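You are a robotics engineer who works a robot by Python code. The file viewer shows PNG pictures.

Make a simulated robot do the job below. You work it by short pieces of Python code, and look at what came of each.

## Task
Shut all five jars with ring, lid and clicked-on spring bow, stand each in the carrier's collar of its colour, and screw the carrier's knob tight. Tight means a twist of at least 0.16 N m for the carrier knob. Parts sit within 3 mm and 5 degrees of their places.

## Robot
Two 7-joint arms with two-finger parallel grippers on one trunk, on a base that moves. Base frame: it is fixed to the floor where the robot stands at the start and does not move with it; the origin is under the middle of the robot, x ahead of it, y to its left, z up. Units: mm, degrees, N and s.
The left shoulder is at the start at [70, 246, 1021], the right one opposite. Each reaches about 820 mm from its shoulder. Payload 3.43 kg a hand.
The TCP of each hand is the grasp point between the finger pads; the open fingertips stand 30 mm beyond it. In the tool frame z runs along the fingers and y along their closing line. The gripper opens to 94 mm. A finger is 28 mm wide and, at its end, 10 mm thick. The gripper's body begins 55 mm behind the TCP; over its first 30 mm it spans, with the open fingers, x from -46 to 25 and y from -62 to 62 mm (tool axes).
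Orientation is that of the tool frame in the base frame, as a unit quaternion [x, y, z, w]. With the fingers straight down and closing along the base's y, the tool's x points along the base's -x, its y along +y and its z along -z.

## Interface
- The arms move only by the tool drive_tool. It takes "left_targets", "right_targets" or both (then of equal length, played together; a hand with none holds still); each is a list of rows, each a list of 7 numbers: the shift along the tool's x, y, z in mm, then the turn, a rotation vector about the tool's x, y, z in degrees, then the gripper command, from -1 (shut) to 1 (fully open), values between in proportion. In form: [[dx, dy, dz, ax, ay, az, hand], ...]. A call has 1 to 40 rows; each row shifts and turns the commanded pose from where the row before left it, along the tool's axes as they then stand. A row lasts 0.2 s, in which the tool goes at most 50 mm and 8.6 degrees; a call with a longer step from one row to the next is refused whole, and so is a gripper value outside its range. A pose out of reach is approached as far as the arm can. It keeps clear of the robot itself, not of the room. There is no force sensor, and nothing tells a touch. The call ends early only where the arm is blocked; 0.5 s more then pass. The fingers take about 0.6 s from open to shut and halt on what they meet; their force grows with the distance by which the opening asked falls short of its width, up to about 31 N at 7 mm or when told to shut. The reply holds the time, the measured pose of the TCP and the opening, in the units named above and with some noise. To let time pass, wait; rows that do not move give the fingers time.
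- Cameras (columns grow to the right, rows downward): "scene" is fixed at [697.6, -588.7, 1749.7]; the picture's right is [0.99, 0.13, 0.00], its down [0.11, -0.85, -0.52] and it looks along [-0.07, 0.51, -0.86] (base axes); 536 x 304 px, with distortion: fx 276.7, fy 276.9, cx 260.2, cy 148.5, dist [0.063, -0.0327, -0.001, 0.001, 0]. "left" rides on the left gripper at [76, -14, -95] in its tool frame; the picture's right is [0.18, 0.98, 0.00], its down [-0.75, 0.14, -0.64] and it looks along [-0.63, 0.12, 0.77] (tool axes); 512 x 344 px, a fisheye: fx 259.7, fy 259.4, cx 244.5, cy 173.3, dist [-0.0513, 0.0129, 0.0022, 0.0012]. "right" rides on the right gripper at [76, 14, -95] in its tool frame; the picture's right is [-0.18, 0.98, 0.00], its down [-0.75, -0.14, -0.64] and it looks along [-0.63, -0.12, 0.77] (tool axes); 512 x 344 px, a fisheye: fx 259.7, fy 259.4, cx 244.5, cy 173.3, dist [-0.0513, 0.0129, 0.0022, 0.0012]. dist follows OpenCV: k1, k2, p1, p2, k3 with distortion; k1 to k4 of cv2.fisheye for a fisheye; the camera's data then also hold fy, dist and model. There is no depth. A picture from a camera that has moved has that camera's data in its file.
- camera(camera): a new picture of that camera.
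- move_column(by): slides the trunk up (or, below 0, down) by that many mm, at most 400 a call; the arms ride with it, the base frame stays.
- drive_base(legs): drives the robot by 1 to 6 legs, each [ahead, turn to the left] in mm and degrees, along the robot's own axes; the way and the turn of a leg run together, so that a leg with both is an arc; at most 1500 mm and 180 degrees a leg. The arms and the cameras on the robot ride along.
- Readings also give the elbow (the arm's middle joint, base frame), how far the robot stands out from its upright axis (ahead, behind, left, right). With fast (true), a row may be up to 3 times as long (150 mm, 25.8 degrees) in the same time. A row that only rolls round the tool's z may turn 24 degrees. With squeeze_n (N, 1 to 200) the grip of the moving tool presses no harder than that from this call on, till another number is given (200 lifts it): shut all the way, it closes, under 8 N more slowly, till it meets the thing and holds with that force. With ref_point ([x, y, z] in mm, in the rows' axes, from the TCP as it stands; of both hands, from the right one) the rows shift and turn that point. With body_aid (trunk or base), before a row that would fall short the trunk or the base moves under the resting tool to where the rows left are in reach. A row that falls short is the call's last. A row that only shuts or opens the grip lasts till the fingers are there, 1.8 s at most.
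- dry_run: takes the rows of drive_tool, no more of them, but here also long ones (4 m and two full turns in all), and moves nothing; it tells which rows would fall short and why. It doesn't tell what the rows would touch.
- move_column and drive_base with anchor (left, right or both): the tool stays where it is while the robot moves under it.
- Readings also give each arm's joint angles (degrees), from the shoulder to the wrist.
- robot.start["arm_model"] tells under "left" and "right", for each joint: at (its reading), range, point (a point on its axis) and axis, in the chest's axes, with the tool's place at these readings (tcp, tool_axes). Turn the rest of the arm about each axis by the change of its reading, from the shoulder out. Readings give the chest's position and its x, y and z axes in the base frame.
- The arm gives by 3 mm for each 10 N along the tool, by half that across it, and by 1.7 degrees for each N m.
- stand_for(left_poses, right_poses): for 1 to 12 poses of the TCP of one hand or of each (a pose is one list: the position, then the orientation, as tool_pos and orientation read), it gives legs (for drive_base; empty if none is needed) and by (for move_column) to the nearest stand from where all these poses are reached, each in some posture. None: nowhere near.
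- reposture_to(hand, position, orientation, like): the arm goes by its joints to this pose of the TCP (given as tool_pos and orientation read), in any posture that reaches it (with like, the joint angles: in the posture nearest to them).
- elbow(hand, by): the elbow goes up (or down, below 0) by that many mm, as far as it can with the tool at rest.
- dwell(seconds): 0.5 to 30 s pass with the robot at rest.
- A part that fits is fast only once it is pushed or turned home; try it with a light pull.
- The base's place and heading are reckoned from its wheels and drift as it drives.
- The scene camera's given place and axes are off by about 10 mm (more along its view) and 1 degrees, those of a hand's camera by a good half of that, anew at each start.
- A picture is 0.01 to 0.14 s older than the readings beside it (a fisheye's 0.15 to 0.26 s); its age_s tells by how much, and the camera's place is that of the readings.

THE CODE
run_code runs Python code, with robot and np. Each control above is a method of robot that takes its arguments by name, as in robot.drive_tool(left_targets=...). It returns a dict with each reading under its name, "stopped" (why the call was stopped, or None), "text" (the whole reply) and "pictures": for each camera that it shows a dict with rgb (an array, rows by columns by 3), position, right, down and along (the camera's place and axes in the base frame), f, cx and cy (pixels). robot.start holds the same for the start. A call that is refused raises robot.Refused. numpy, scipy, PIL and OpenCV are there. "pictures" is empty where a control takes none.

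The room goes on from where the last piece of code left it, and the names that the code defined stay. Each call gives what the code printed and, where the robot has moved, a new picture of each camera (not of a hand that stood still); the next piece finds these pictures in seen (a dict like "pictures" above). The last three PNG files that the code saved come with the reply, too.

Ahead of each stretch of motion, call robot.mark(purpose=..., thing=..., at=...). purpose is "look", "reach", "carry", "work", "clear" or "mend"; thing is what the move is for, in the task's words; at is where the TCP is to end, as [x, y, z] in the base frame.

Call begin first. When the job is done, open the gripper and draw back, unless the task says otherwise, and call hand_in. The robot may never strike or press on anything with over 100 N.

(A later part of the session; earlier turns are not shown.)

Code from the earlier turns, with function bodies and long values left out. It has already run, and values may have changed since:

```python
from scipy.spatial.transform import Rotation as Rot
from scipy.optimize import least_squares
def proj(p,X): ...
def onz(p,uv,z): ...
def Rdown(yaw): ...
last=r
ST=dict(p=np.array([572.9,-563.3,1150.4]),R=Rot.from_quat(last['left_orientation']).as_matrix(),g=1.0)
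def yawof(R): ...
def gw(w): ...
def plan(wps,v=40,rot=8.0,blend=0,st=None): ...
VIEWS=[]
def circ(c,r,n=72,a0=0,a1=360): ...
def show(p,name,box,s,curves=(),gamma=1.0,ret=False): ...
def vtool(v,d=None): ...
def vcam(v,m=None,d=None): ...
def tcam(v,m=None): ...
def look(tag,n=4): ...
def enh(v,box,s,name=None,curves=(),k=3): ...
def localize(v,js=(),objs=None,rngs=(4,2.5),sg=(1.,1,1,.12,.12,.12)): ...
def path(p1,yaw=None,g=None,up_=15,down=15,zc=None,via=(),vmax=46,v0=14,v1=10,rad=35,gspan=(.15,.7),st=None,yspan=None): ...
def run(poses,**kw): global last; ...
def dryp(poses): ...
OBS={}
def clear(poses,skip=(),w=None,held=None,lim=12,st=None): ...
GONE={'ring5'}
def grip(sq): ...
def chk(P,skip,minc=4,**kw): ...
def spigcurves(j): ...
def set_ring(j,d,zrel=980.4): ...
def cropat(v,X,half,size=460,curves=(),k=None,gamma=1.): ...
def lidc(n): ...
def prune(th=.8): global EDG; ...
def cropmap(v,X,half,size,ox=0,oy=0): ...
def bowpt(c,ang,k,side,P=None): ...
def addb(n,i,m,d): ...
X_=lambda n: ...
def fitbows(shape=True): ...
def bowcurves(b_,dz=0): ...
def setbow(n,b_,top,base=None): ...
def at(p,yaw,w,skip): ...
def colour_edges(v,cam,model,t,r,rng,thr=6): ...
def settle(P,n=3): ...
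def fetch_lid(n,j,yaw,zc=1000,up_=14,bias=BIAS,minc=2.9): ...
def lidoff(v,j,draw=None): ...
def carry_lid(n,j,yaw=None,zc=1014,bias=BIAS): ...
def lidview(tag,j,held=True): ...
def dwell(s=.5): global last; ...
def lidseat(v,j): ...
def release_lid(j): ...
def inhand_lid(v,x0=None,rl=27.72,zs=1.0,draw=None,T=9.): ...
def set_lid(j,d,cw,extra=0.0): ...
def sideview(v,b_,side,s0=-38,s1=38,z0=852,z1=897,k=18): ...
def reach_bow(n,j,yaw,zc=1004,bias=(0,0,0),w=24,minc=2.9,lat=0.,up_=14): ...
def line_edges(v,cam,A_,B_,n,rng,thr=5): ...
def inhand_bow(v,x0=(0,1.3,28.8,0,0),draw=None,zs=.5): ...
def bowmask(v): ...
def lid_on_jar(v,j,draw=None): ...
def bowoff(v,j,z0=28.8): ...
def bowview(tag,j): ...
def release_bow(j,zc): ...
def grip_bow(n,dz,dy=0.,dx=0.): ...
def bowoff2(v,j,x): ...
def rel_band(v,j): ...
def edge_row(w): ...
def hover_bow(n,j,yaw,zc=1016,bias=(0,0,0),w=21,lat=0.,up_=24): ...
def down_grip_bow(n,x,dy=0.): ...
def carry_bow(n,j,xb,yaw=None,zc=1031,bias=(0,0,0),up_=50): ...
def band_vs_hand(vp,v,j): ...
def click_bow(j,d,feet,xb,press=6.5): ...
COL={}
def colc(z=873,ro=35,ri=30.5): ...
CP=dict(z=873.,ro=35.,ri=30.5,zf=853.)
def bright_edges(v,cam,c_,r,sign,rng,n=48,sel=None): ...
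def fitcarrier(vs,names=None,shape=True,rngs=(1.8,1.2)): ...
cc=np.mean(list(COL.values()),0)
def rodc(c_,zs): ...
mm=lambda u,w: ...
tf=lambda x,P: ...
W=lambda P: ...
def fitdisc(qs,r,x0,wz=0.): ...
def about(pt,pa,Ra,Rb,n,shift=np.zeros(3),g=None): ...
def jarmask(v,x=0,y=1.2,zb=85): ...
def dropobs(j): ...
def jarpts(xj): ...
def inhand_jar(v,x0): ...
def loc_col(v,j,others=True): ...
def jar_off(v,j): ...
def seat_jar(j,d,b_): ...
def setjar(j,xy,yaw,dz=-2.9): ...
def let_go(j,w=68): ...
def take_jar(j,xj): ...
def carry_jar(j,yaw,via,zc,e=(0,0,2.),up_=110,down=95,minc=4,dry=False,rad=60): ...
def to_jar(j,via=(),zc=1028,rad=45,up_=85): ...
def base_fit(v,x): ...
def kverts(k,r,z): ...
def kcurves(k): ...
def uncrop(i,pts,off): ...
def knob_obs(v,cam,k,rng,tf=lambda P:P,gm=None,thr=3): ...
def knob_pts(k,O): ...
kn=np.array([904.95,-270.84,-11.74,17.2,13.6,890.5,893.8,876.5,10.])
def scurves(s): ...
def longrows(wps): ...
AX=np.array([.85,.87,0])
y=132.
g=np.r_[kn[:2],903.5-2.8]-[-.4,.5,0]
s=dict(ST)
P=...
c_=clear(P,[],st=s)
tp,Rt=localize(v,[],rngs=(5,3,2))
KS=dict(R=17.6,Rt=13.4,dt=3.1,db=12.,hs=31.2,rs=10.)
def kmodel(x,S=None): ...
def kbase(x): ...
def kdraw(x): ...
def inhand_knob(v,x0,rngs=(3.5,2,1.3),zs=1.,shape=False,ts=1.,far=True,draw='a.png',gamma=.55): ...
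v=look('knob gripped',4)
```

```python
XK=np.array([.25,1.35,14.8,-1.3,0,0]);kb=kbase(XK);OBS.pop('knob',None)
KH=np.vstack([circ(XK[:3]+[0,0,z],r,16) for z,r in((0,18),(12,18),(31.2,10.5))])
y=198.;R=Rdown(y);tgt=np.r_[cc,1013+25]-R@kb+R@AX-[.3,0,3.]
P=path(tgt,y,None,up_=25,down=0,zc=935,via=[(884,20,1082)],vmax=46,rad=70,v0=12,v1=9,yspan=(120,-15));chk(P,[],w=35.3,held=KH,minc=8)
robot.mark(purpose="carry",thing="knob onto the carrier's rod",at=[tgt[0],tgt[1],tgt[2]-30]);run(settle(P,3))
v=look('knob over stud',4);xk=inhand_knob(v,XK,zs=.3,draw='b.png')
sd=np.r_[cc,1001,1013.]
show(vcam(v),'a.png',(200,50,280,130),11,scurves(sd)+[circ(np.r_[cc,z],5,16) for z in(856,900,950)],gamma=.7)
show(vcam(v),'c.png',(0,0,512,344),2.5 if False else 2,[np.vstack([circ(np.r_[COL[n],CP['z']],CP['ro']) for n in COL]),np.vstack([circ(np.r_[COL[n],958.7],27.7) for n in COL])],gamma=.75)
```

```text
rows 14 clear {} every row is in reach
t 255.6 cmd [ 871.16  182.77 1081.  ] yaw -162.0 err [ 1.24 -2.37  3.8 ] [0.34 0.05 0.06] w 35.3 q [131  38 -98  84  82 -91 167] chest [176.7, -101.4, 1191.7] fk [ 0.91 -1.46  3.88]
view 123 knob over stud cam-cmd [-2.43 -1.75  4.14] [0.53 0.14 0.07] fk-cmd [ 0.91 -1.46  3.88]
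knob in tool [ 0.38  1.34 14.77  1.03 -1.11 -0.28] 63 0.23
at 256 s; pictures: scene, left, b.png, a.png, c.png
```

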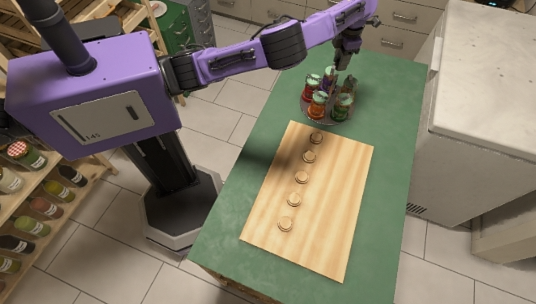

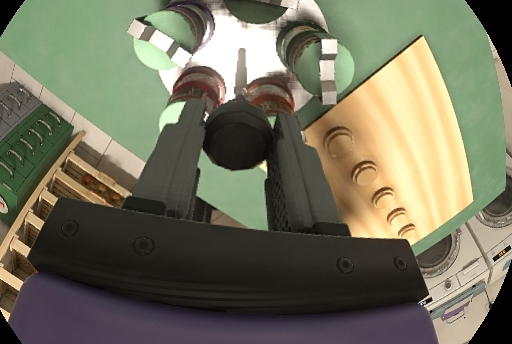

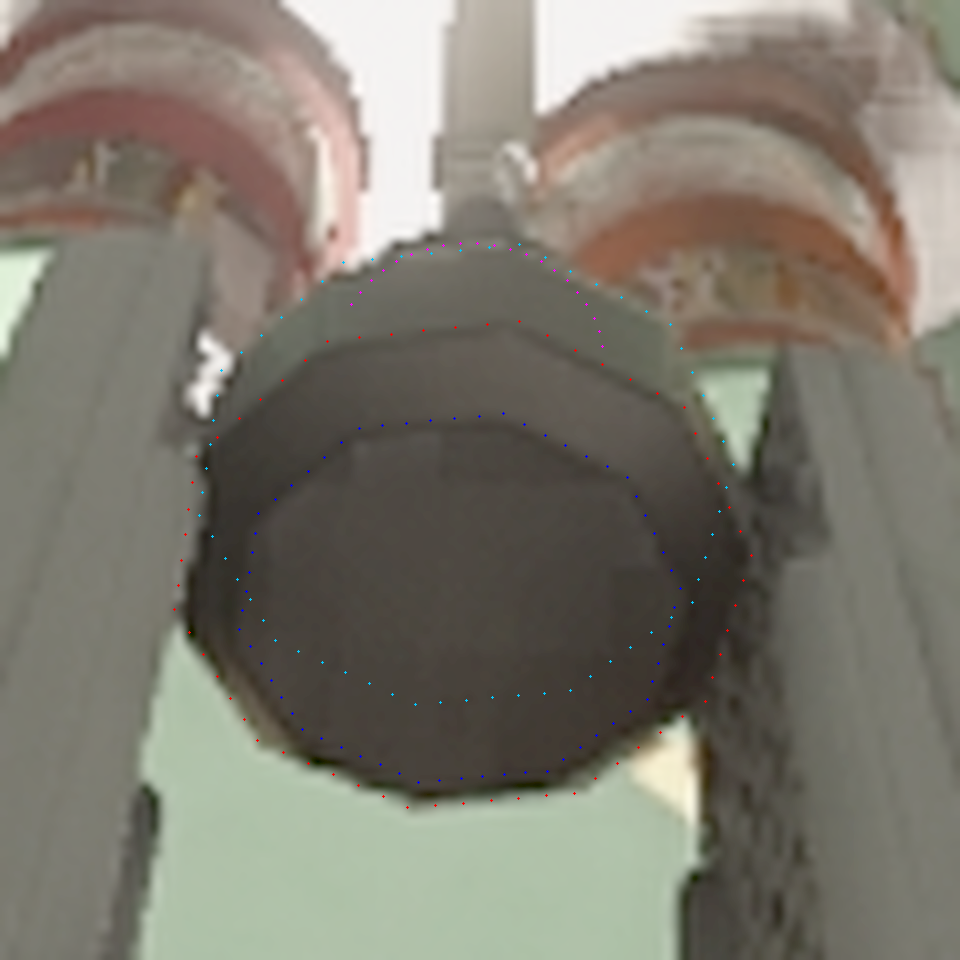

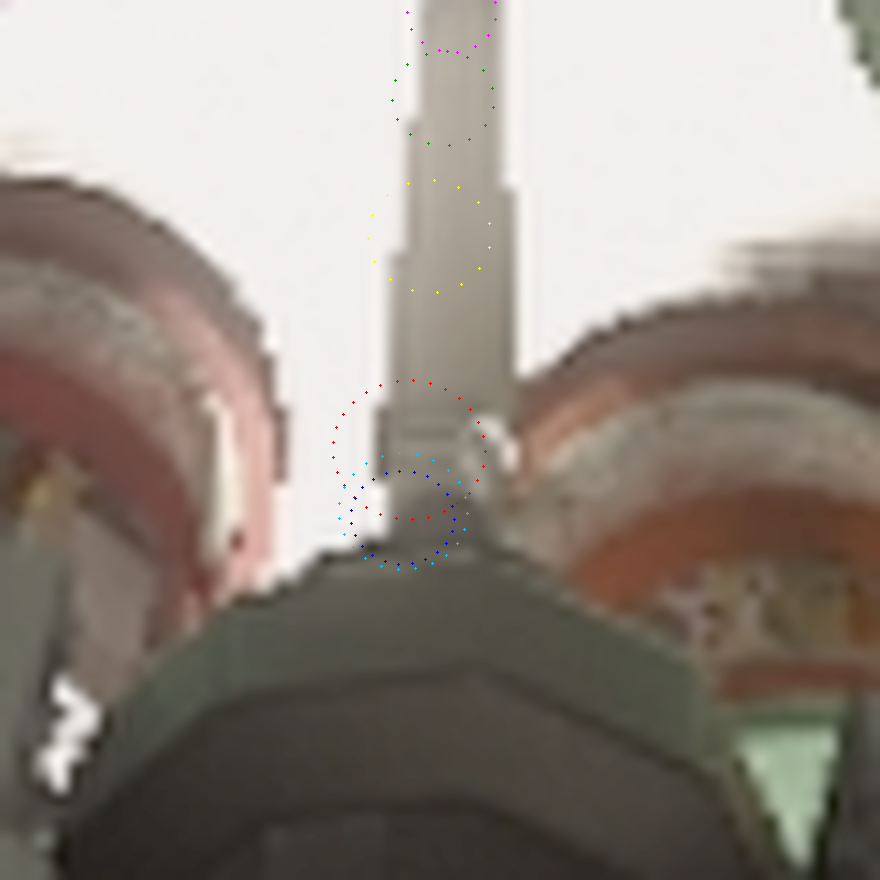

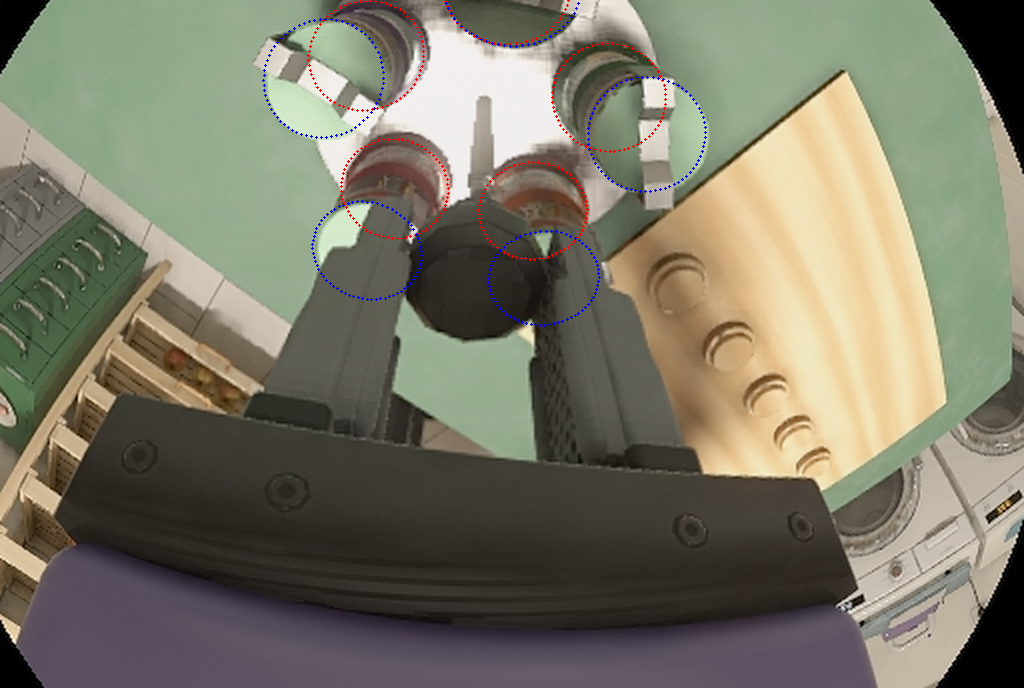

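```python
v=VIEWS[123];v['skip']=set(GONE)
def rod_edges(v,cam,zs,rng):
    O=[];dv=np.r_[cc,0]-cam['position'];dv[2]=0;dv/=np.linalg.norm(dv);s=np.array([-dv[1],dv[0],0])
    for sg in(-1,1):
        A_,B_=np.r_[cc,zs[0]]+sg*5*s,np.r_[cc,zs[1]]+sg*5*s
        O+=[(*(A_*(1-f)+B_*f),*q,*N,sg) for f,q,N in line_edges(v,cam,A_,B_,14,rng,thr=6)]
    return np.array(O)
w=dict(v);w['d']=np.zeros(6);tp,Rt=vtool(v)
X=onz(vcam(v),np.array([[239.5,96.8]]),1013)[0];print('stud seen at',X,'map',cc)
v['d']=np.r_[cc-X[:2],0,0,0,0]
localize(v,[],rngs=(3,2),sg=(.7,.7,1,.12,.12,.12));print(v['d'])
O=rod_edges(v,vcam(v),(870,990),2.5);r=np.sum((proj(vcam(v),O[:,:3])-O[:,3:5])*O[:,5:7],1);print(r[O[:,7]<0].round(1),r[O[:,7]>0].round(1))
enh(v,(225,75,255,105),28,'a.png',k=2.5)
show(vcam(v),'b.png',(215,40,265,110),14,scurves(sd)+[circ(np.r_[cc,z],5,16) for z in(855.7,900,950)],gamma=.7)
print(proj(vcam(v),[np.r_[cc,1013]]))
```

```text
stud seen at [ 872.    180.03 1013.  ] map [871.03 182.12]
loc knob over stud tool [ 870.38  182.29 1085.63] tool-cmd [-0.77 -0.47  4.63] n 110 med 0.21
[-0.18  1.59  0.66 -0.25  0.03 -0.04]
[-0.8 -1.1 -1.3 -1.6 -1.4 -1.  -1.3 -1.6 -1.9 -1.8 -1.3 -1.7 -2.1 -2.1] [-0.1 -0.1 -0.1 -0.1 -0.  -0.  -0.1 -0.9 -1.2 -1.3 -1.3 -1.3 -1.2 -0.5]
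[[237.95  96.8 ]]
at 256 s; pictures: a.png, b.png
```

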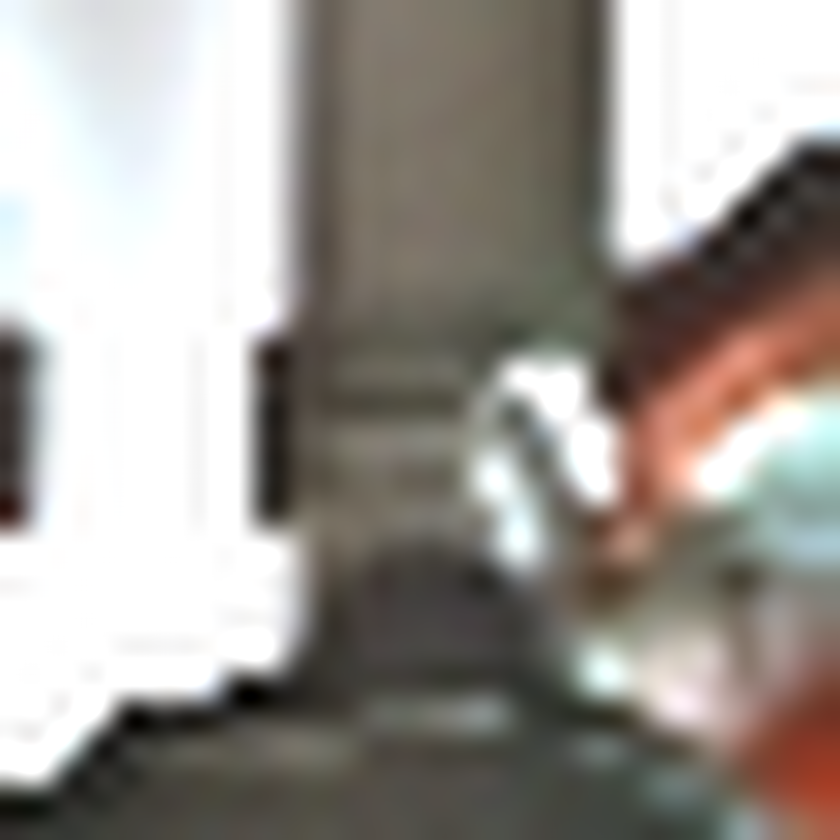

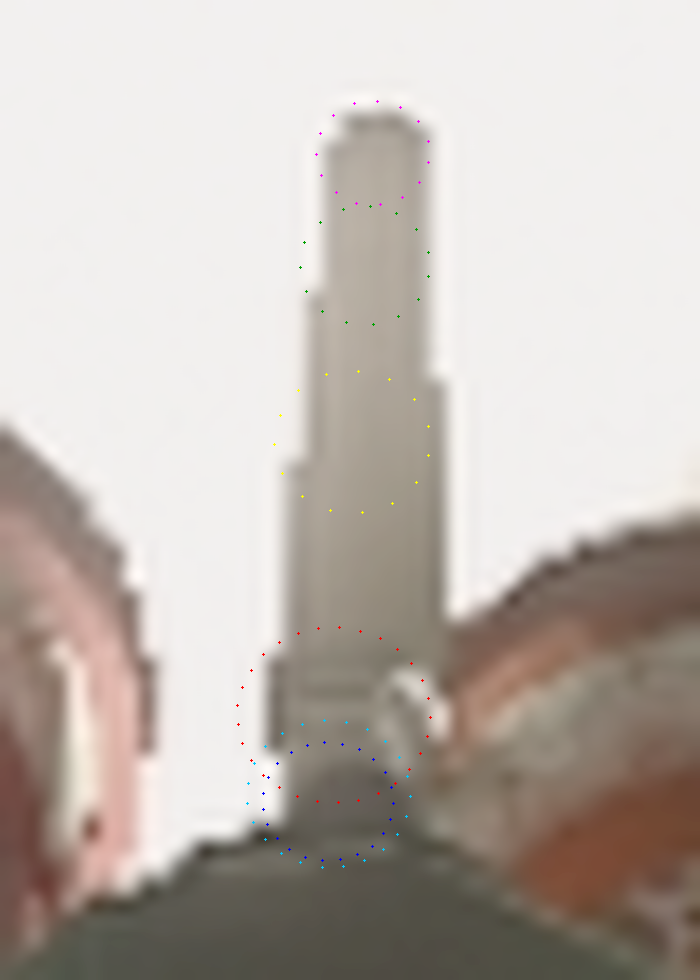

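```python
cam=tcam(v);st_=onz(cam,np.array([[239.6,97.8]]),72.3)[0];print('stud in tool',st_,'knob base',kb)
tp,Rt=vtool(v);d=(Rt@(st_-kb));print('correction',d)
q=np.r_[ST['p'][:2]+d[:2],ST['p'][2]+d[2]+4]
run(settle(plan([(q+[0,0,7],None,None,8),(q,None,None,3.6)]),3))
v=look('knob just over stud',6);v['skip']=set(GONE);localize(v,[],rngs=(3,2),sg=(1.5,1.5,1,.12,.12,.12))
O=rod_edges(v,vcam(v),(870,985),3.5);r=np.sum((proj(vcam(v),O[:,:3])-O[:,3:5])*O[:,5:7],1);print(r[O[:,7]<0].round(1),r[O[:,7]>0].round(1))
tp,Rt=vtool(v);b_=tp+Rt@kb;print('knob base',b_)
enh(v,(222,80,257,110),26,'a.png',k=2.5)
show(vcam(v),'b.png',(215,40,265,110),14,[circ(np.r_[b_[:2],1001],5,30)]+[circ(np.r_[b_[:2],z],5,16) for z in(855.7,900,950)],gamma=.7)
```

```text
stud in tool [ 0.24  1.87 72.3 ] knob base [ 0.25  1.35 46.  ]
correction [  0.09  -0.41 -26.3 ]
t 257.1 cmd [ 871.25  182.36 1058.7 ] yaw -162.0 err [ 0.25 -0.56  2.6 ] [ 0.32  0.17 -0.17] w 35.3 q [130  39 -96  84  82 -88 165] chest [176.8, -101.1, 1191.7] fk [ 1.15 -0.74  3.14]
view 124 knob just over stud cam-cmd [ 0.59 -0.52  3.67] [ 0.35  0.16 -0.04] fk-cmd [ 1.15 -0.74  3.14]
loc knob just over stud tool [ 870.33  182.3  1062.68] tool-cmd [-0.92 -0.06  3.98] n 104 med 0.23
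[-1.1 -1.4 -1.7 -1.9 -1.5 -1.3 -1.7 -2.  -1.9 -1.5 -1.9 -2.4 -1.9 -2.2] [-0.9 -0.9 -0.9 -0.9 -0.9 -0.9 -0.9 -0.9 -1.  -1.  -1.  -1.  -0.8 -1. ]
knob base [ 870.84  181.32 1016.67]
at 257 s; pictures: scene, left, a.png, b.png
```

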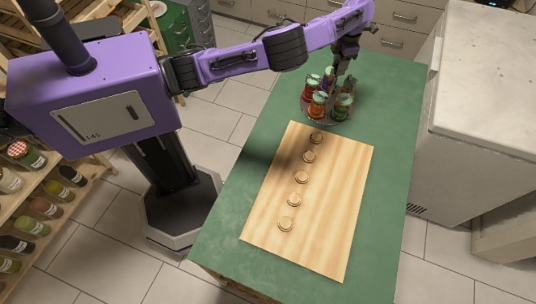

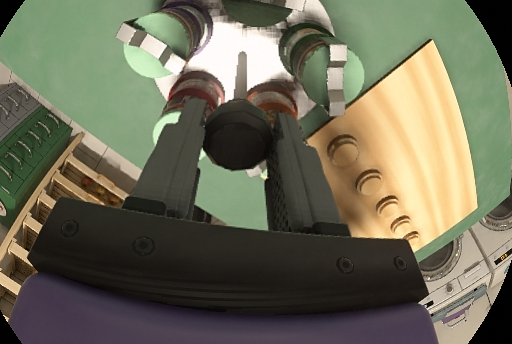

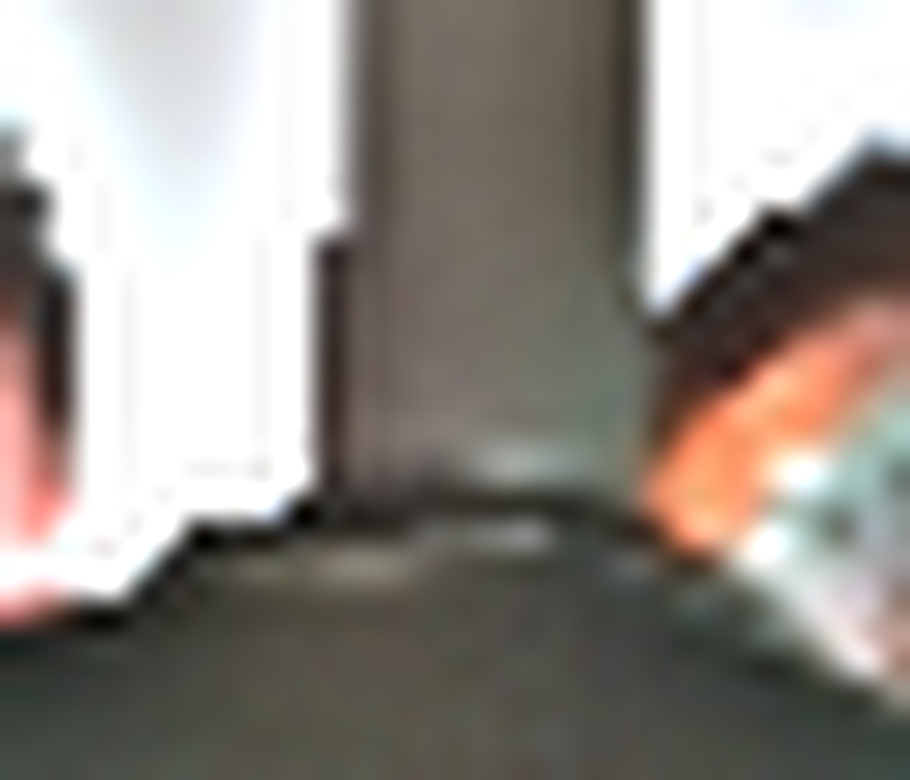

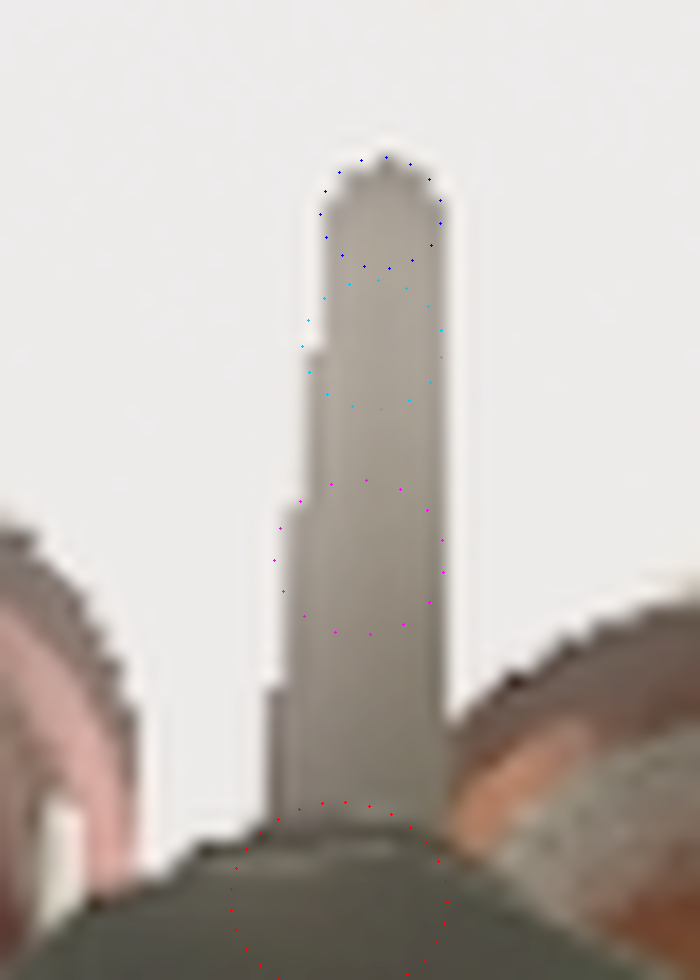

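```python
def kview(tag,n=4,draw='b.png'):
    v=look(tag,n);v['skip']=set(GONE);tp,Rt=localize(v,[],rngs=(3,2),sg=(1.5,1.5,1,.12,.12,.12));x=inhand_knob(v,XK,zs=1.,draw=draw);print('knob base by fixed grip',tp+Rt@kb,'w',v['w']);return v
robot.mark(purpose="carry",thing="knob onto the carrier's stud",at=[*ST['p'][:2],1047.])
q=ST['p']+ST['R']@[0,.3,0]-[0,0,8]
run(settle(plan([(q,None,None,2.7)]),3));v=kview('knob on stud 1')
show(vcam(v),'a.png',(190,40,290,180),6,gamma=.7)
```

```text
t 258.4 cmd [ 871.34  182.07 1050.7 ] yaw -162.0 err [-0.04 -1.77  4.5 ] [ 0.32  0.17 -0.05] w 35.3 q [130  39 -95  85  82 -87 165] chest [176.8, -101.2, 1191.7] fk [ 0.37 -0.86  3.17]
view 125 knob on stud 1 cam-cmd [-0.02 -2.12  4.42] [0.22 0.13 0.03] fk-cmd [ 0.37 -0.86  3.17]
loc knob on stud 1 tool [ 870.19  182.09 1054.96] tool-cmd [-1.15  0.01  4.26] n 98 med 0.2
knob in tool [ 0.7   1.29 14.31  2.03 -0.65 -0.08] 63 0.25 
knob base by fixed grip [ 870.73  181.13 1008.95] w 35.3
at 258 s; pictures: scene, left, b.png, a.png
```

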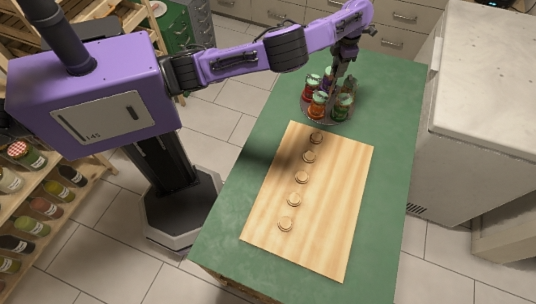

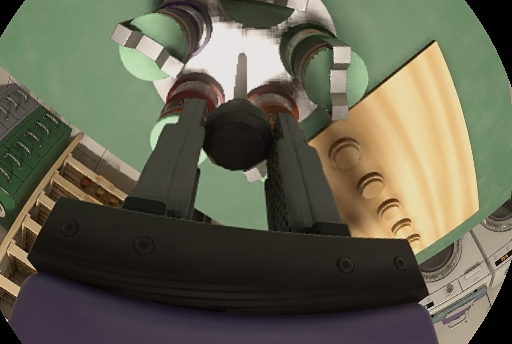

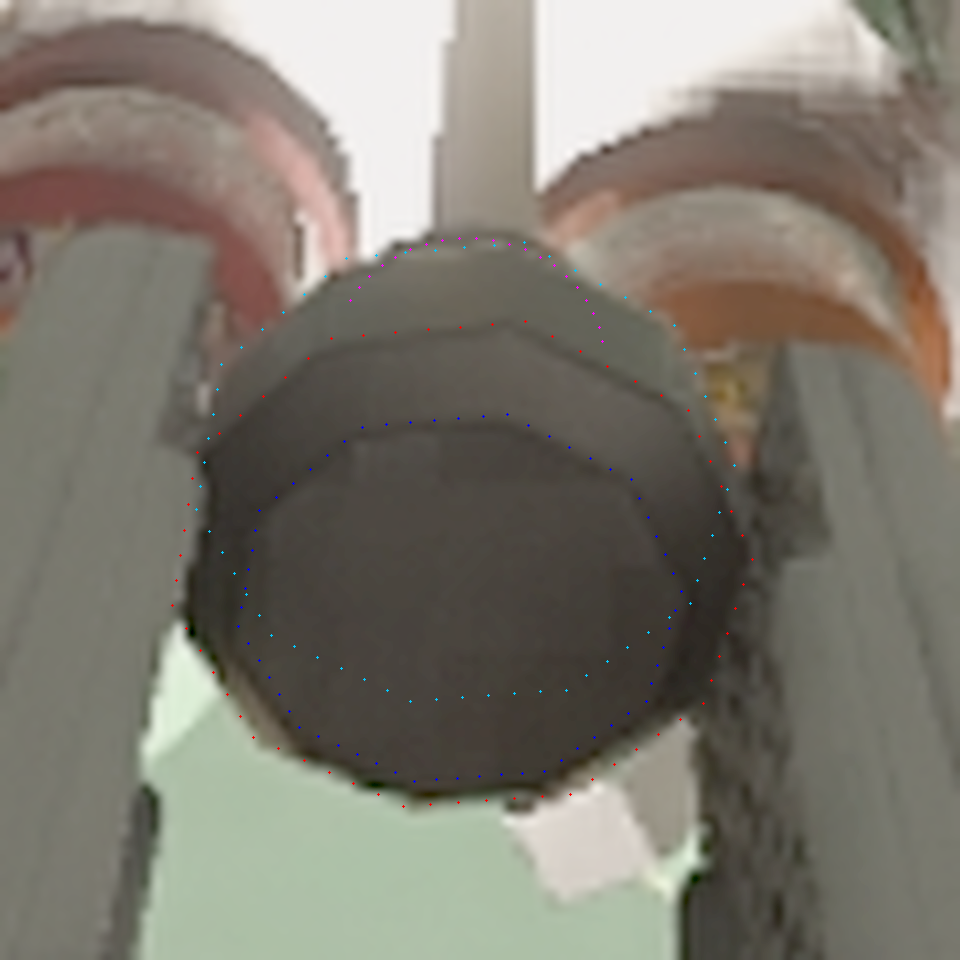

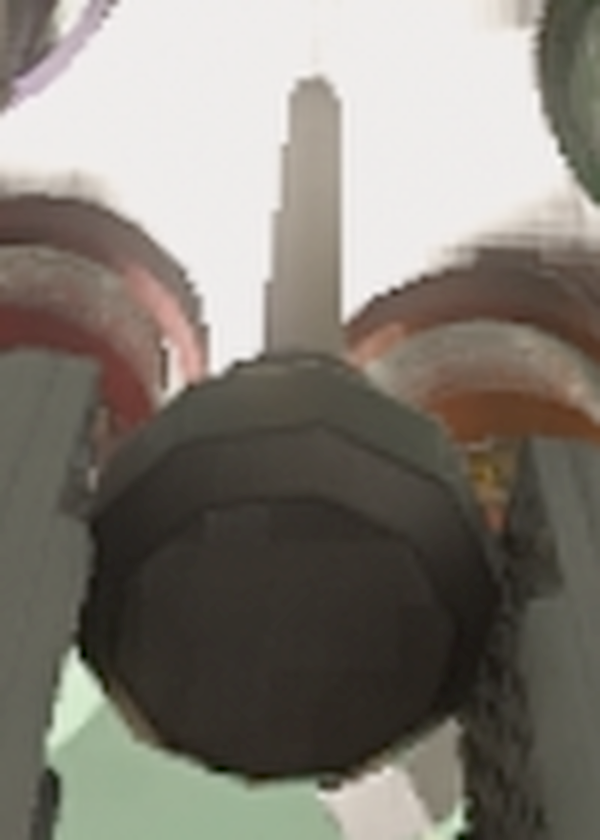

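```python
q=ST['p']-[0,0,5.]
run(settle(plan([(q,None,None,2.5)]),3));v=kview('knob on stud 2')
lag=vtool(v)[0][2]-ST['p'][2]
if lag<5.2:
    q=ST['p']-[0,0,3.]
    run(settle(plan([(q,None,None,1.5)]),3));v=kview('knob on stud 3')
```

```text
t 259.5 cmd [ 871.34  182.07 1045.7 ] yaw -162.0 err [ 0.96 -2.77  5.9 ] [ 0.34  0.05 -0.17] w 35.3 q [129  39 -94  85  82 -86 164] chest [175.4, -101.2, 1192.0] fk [-0.02 -0.66  5.16]
view 126 knob on stud 2 cam-cmd [-1.45 -0.89  4.28] [0.34 0.08 0.  ] fk-cmd [-0.02 -0.66  5.16]
loc knob on stud 2 tool [ 870.41  181.04 1051.25] tool-cmd [-0.93 -1.03  5.55] n 97 med 0.29
knob in tool [ 0.59  1.25 14.53  1.09 -1.04 -0.32] 62 0.24 
knob base by fixed grip [ 871.01  180.07 1005.24] w 35.3
at 260 s; pictures: scene, left, b.png
```

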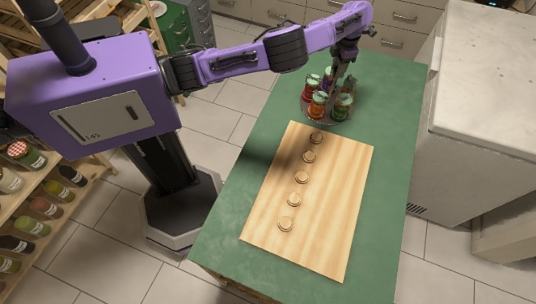

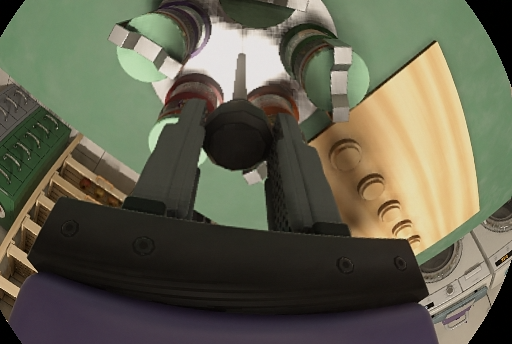

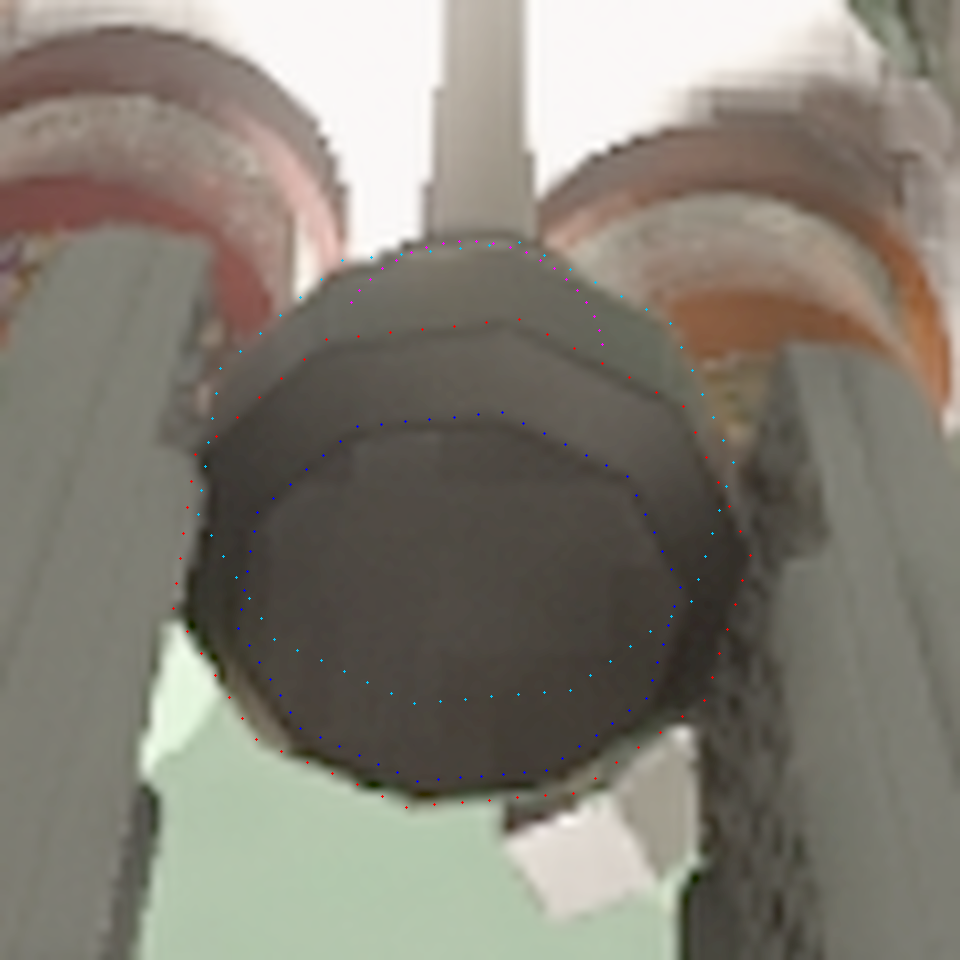

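```python
OK_=np.array([-.45,.45,0]);YAW=198.;KC=ST['p']+ST['R']@OK_;TURN=[(YAW,126)]
def screw(deg,feed,rate=8.2,hold=3,**kw):
    global YAW,KC
    n=int(np.ceil(deg/rate));P=[]
    for s in np.linspace(0,1,n+1)[1:]:
        R=Rdown(YAW-deg*s);P.append((KC-[0,0,feed*s]-R@OK_,R,-1.))
    assert dryp(P)=='every row is in reach',dryp(P)
    robot.mark(purpose="work",thing="screw the carrier's knob tight",at=P[-1][0].tolist())
    run(settle(P,hold),**kw);YAW-=deg;KC=KC-[0,0,feed]
def carview(tag,n=4):
    v=look(tag,n);v['skip']=set(GONE);tp,Rt=localize(v,[],rngs=(4,2),sg=(1.5,1.5,1,.12,.12,.12));TURN.append((YAW,len(VIEWS)-1))
    print('turned',198-YAW,'yaw lag',(yawof(Rt)-YAW+180)%360-180,'w',v['w']);x=inhand_knob(v,XK,zs=1.,draw='b.png')
    show(vcam(v),'a.png',(60,0,440,230),3,[np.vstack([circ(np.r_[COL[n],CP['z']],CP['ro']) for n in COL]),np.vstack([circ(np.r_[COL[n],958.7],27.7) for n in COL])],gamma=.75);return v
screw(120,1.0);v=carview('knob turn 1')
```

```text
t 263.5 cmd [ 871.4   180.97 1044.7 ] yaw 78.0 err [1.4  0.13 6.5 ] [ 0.56 -0.14 -0.18] w 35.3 q [134  39 -94  85  76 -82  45] chest [176.0, -100.4, 1192.3] fk [0.47 0.04 6.39]
view 127 knob turn 1 cam-cmd [-0.4  -0.73  6.62] [ 0.52 -0.19 -0.23] fk-cmd [0.47 0.04 6.39]
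loc knob turn 1 tool [ 871.9   180.67 1051.26] tool-cmd [ 0.5  -0.3   6.56] n 6 med 0.0
turned 120.0 yaw lag -0.20305469500274853 w 35.3
knob in tool [ 0.56  1.26 14.38 -0.34  0.15 -0.16] 63 0.22
at 263 s; pictures: scene, left, b.png, a.png
```

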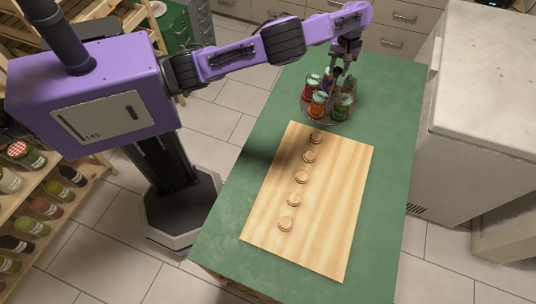

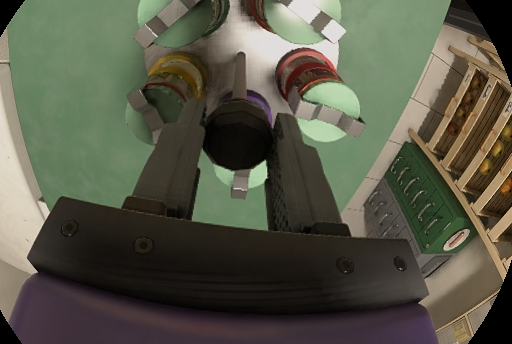

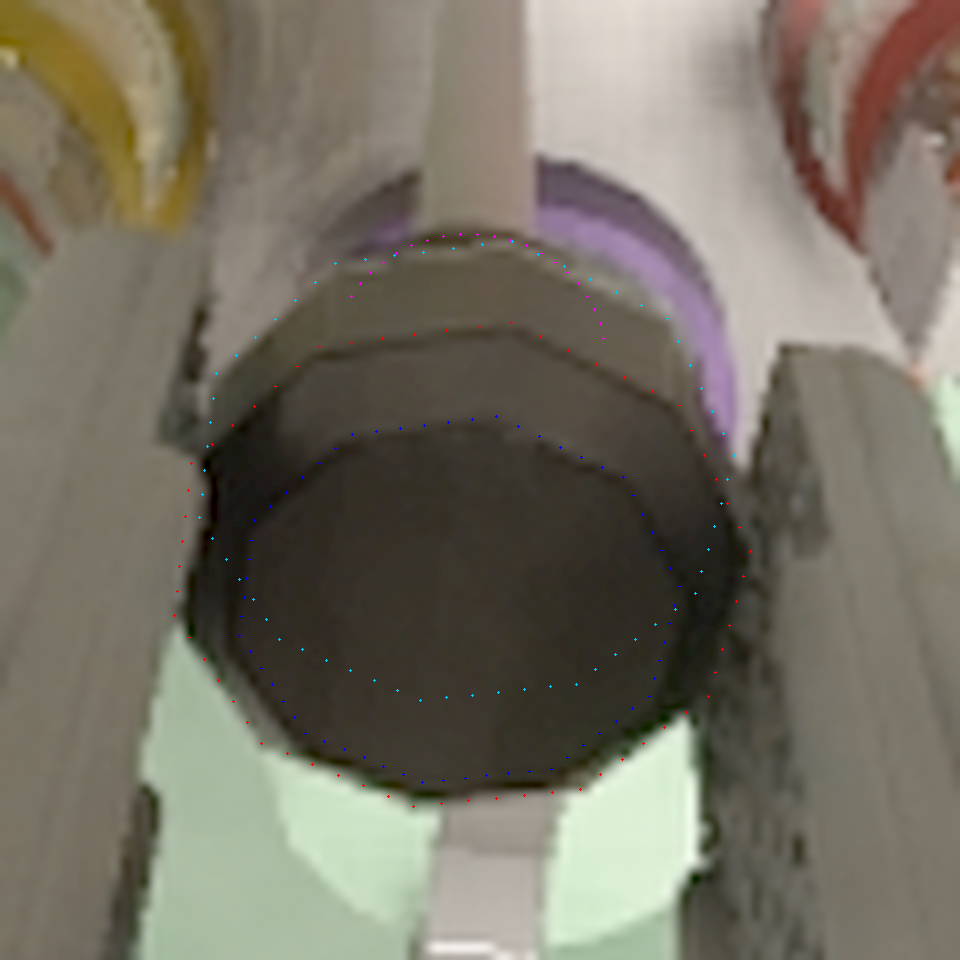

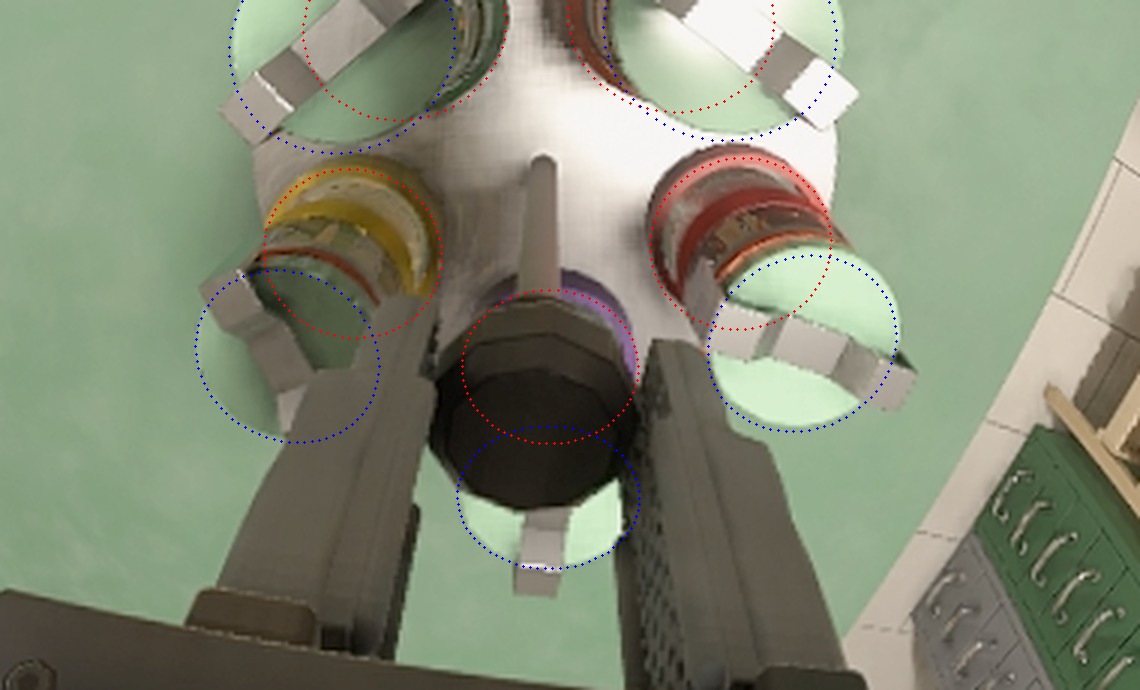

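```python
screw(105,0.);v=carview('knob turn 2')
```

```text
t 266.7 cmd [ 870.44  181.31 1044.7 ] yaw -27.0 err [ 2.16 -0.11  6.1 ] [ 0.28 -0.3  -0.29] w 35.3 q [143  38 -92  85  65 -77 -58] chest [176.5, -100.7, 1192.0] fk [ 1.26 -0.64  5.62]
view 128 knob turn 2 cam-cmd [ 0.42 -0.48  4.15] [ 0.36 -0.37 -0.22] fk-cmd [ 1.26 -0.64  5.62]
loc knob turn 2 tool [ 870.99  180.71 1050.74] tool-cmd [ 0.54 -0.59  6.04] n 109 med 0.18
turned 225.0 yaw lag 0.3446543891703868 w 35.3
knob in tool [ 0.15  1.28 14.82  1.86  0.39  2.06] 60 0.41
at 267 s; pictures: scene, left, b.png, a.png
```

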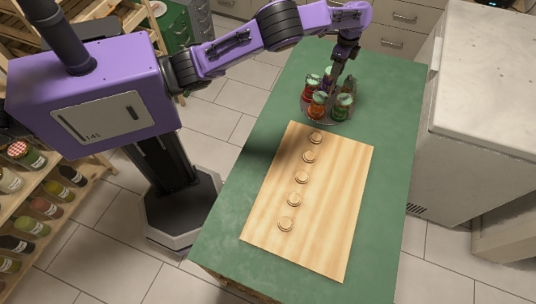

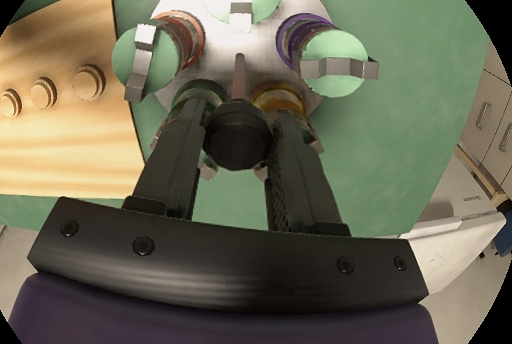

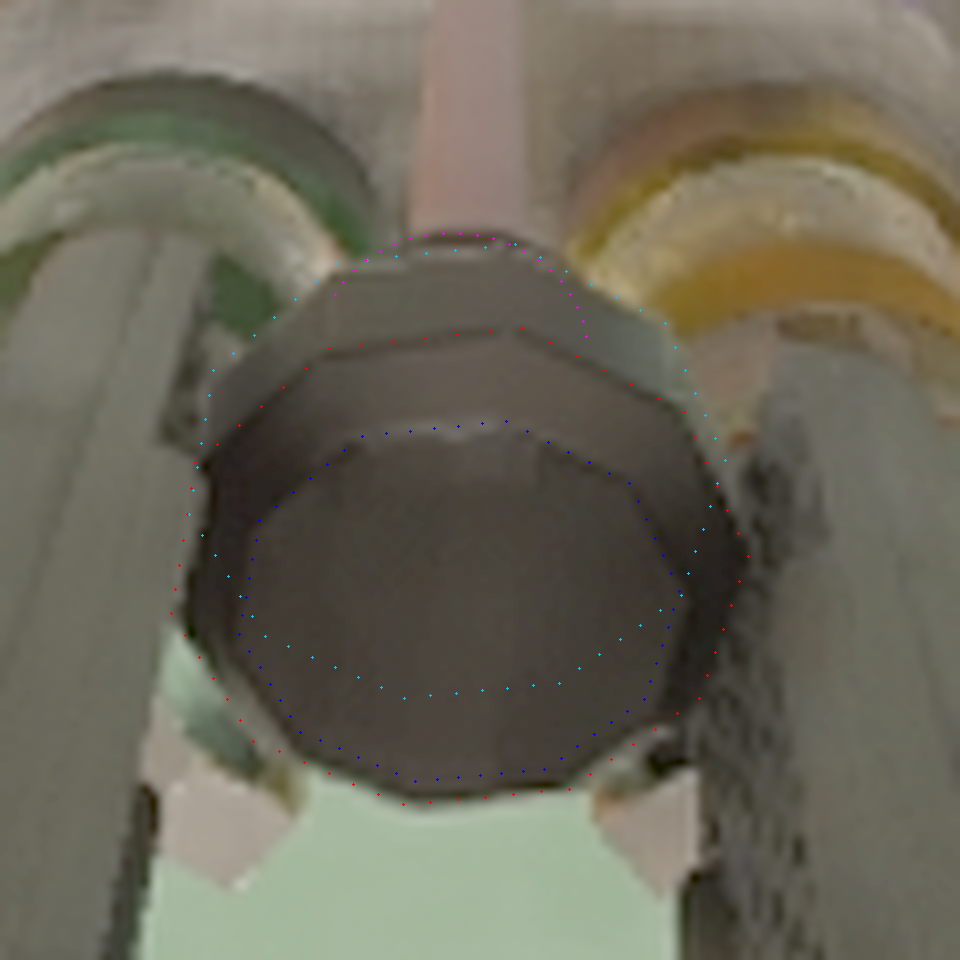

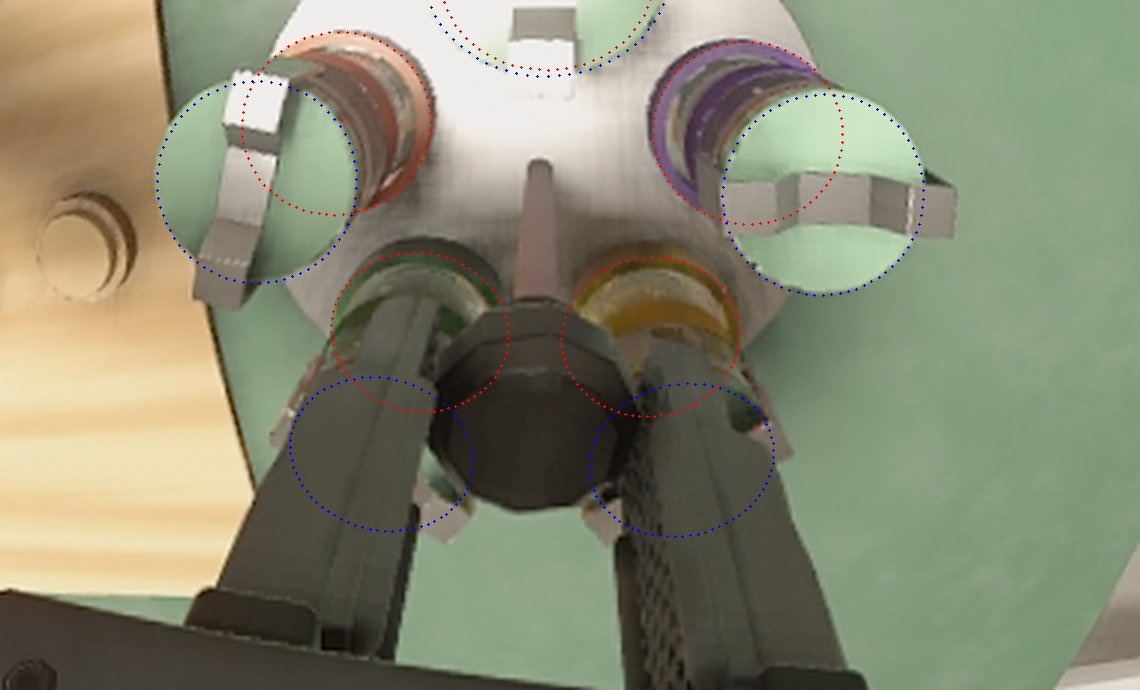

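```python
screw(105,0.3);v=carview('knob turn 3')
```

```text
t 270.3 cmd [ 871.02  182.14 1044.4 ] yaw -132.0 err [ 0.58 -2.04  6.8 ] [ 0.24 -0.27 -0.1 ] w 35.3 q [ 158   38  -90   85   45  -70 -156] chest [176.1, -101.5, 1190.5] fk [ 0.63 -1.7   4.72]
view 129 knob turn 3 cam-cmd [-0.05 -0.9   4.32] [ 0.25 -0.12 -0.03] fk-cmd [ 0.63 -1.7   4.72]
loc knob turn 3 tool [ 871.29  180.67 1049.96] tool-cmd [ 0.27 -1.47  5.56] n 6 med 0.0
turned 330.0 yaw lag -0.06261768575717497 w 35.3
knob in tool [ 0.33  1.42 14.77  0.59 -0.32  1.43] 61 0.36
at 270 s; pictures: scene, left, b.png, a.png
```

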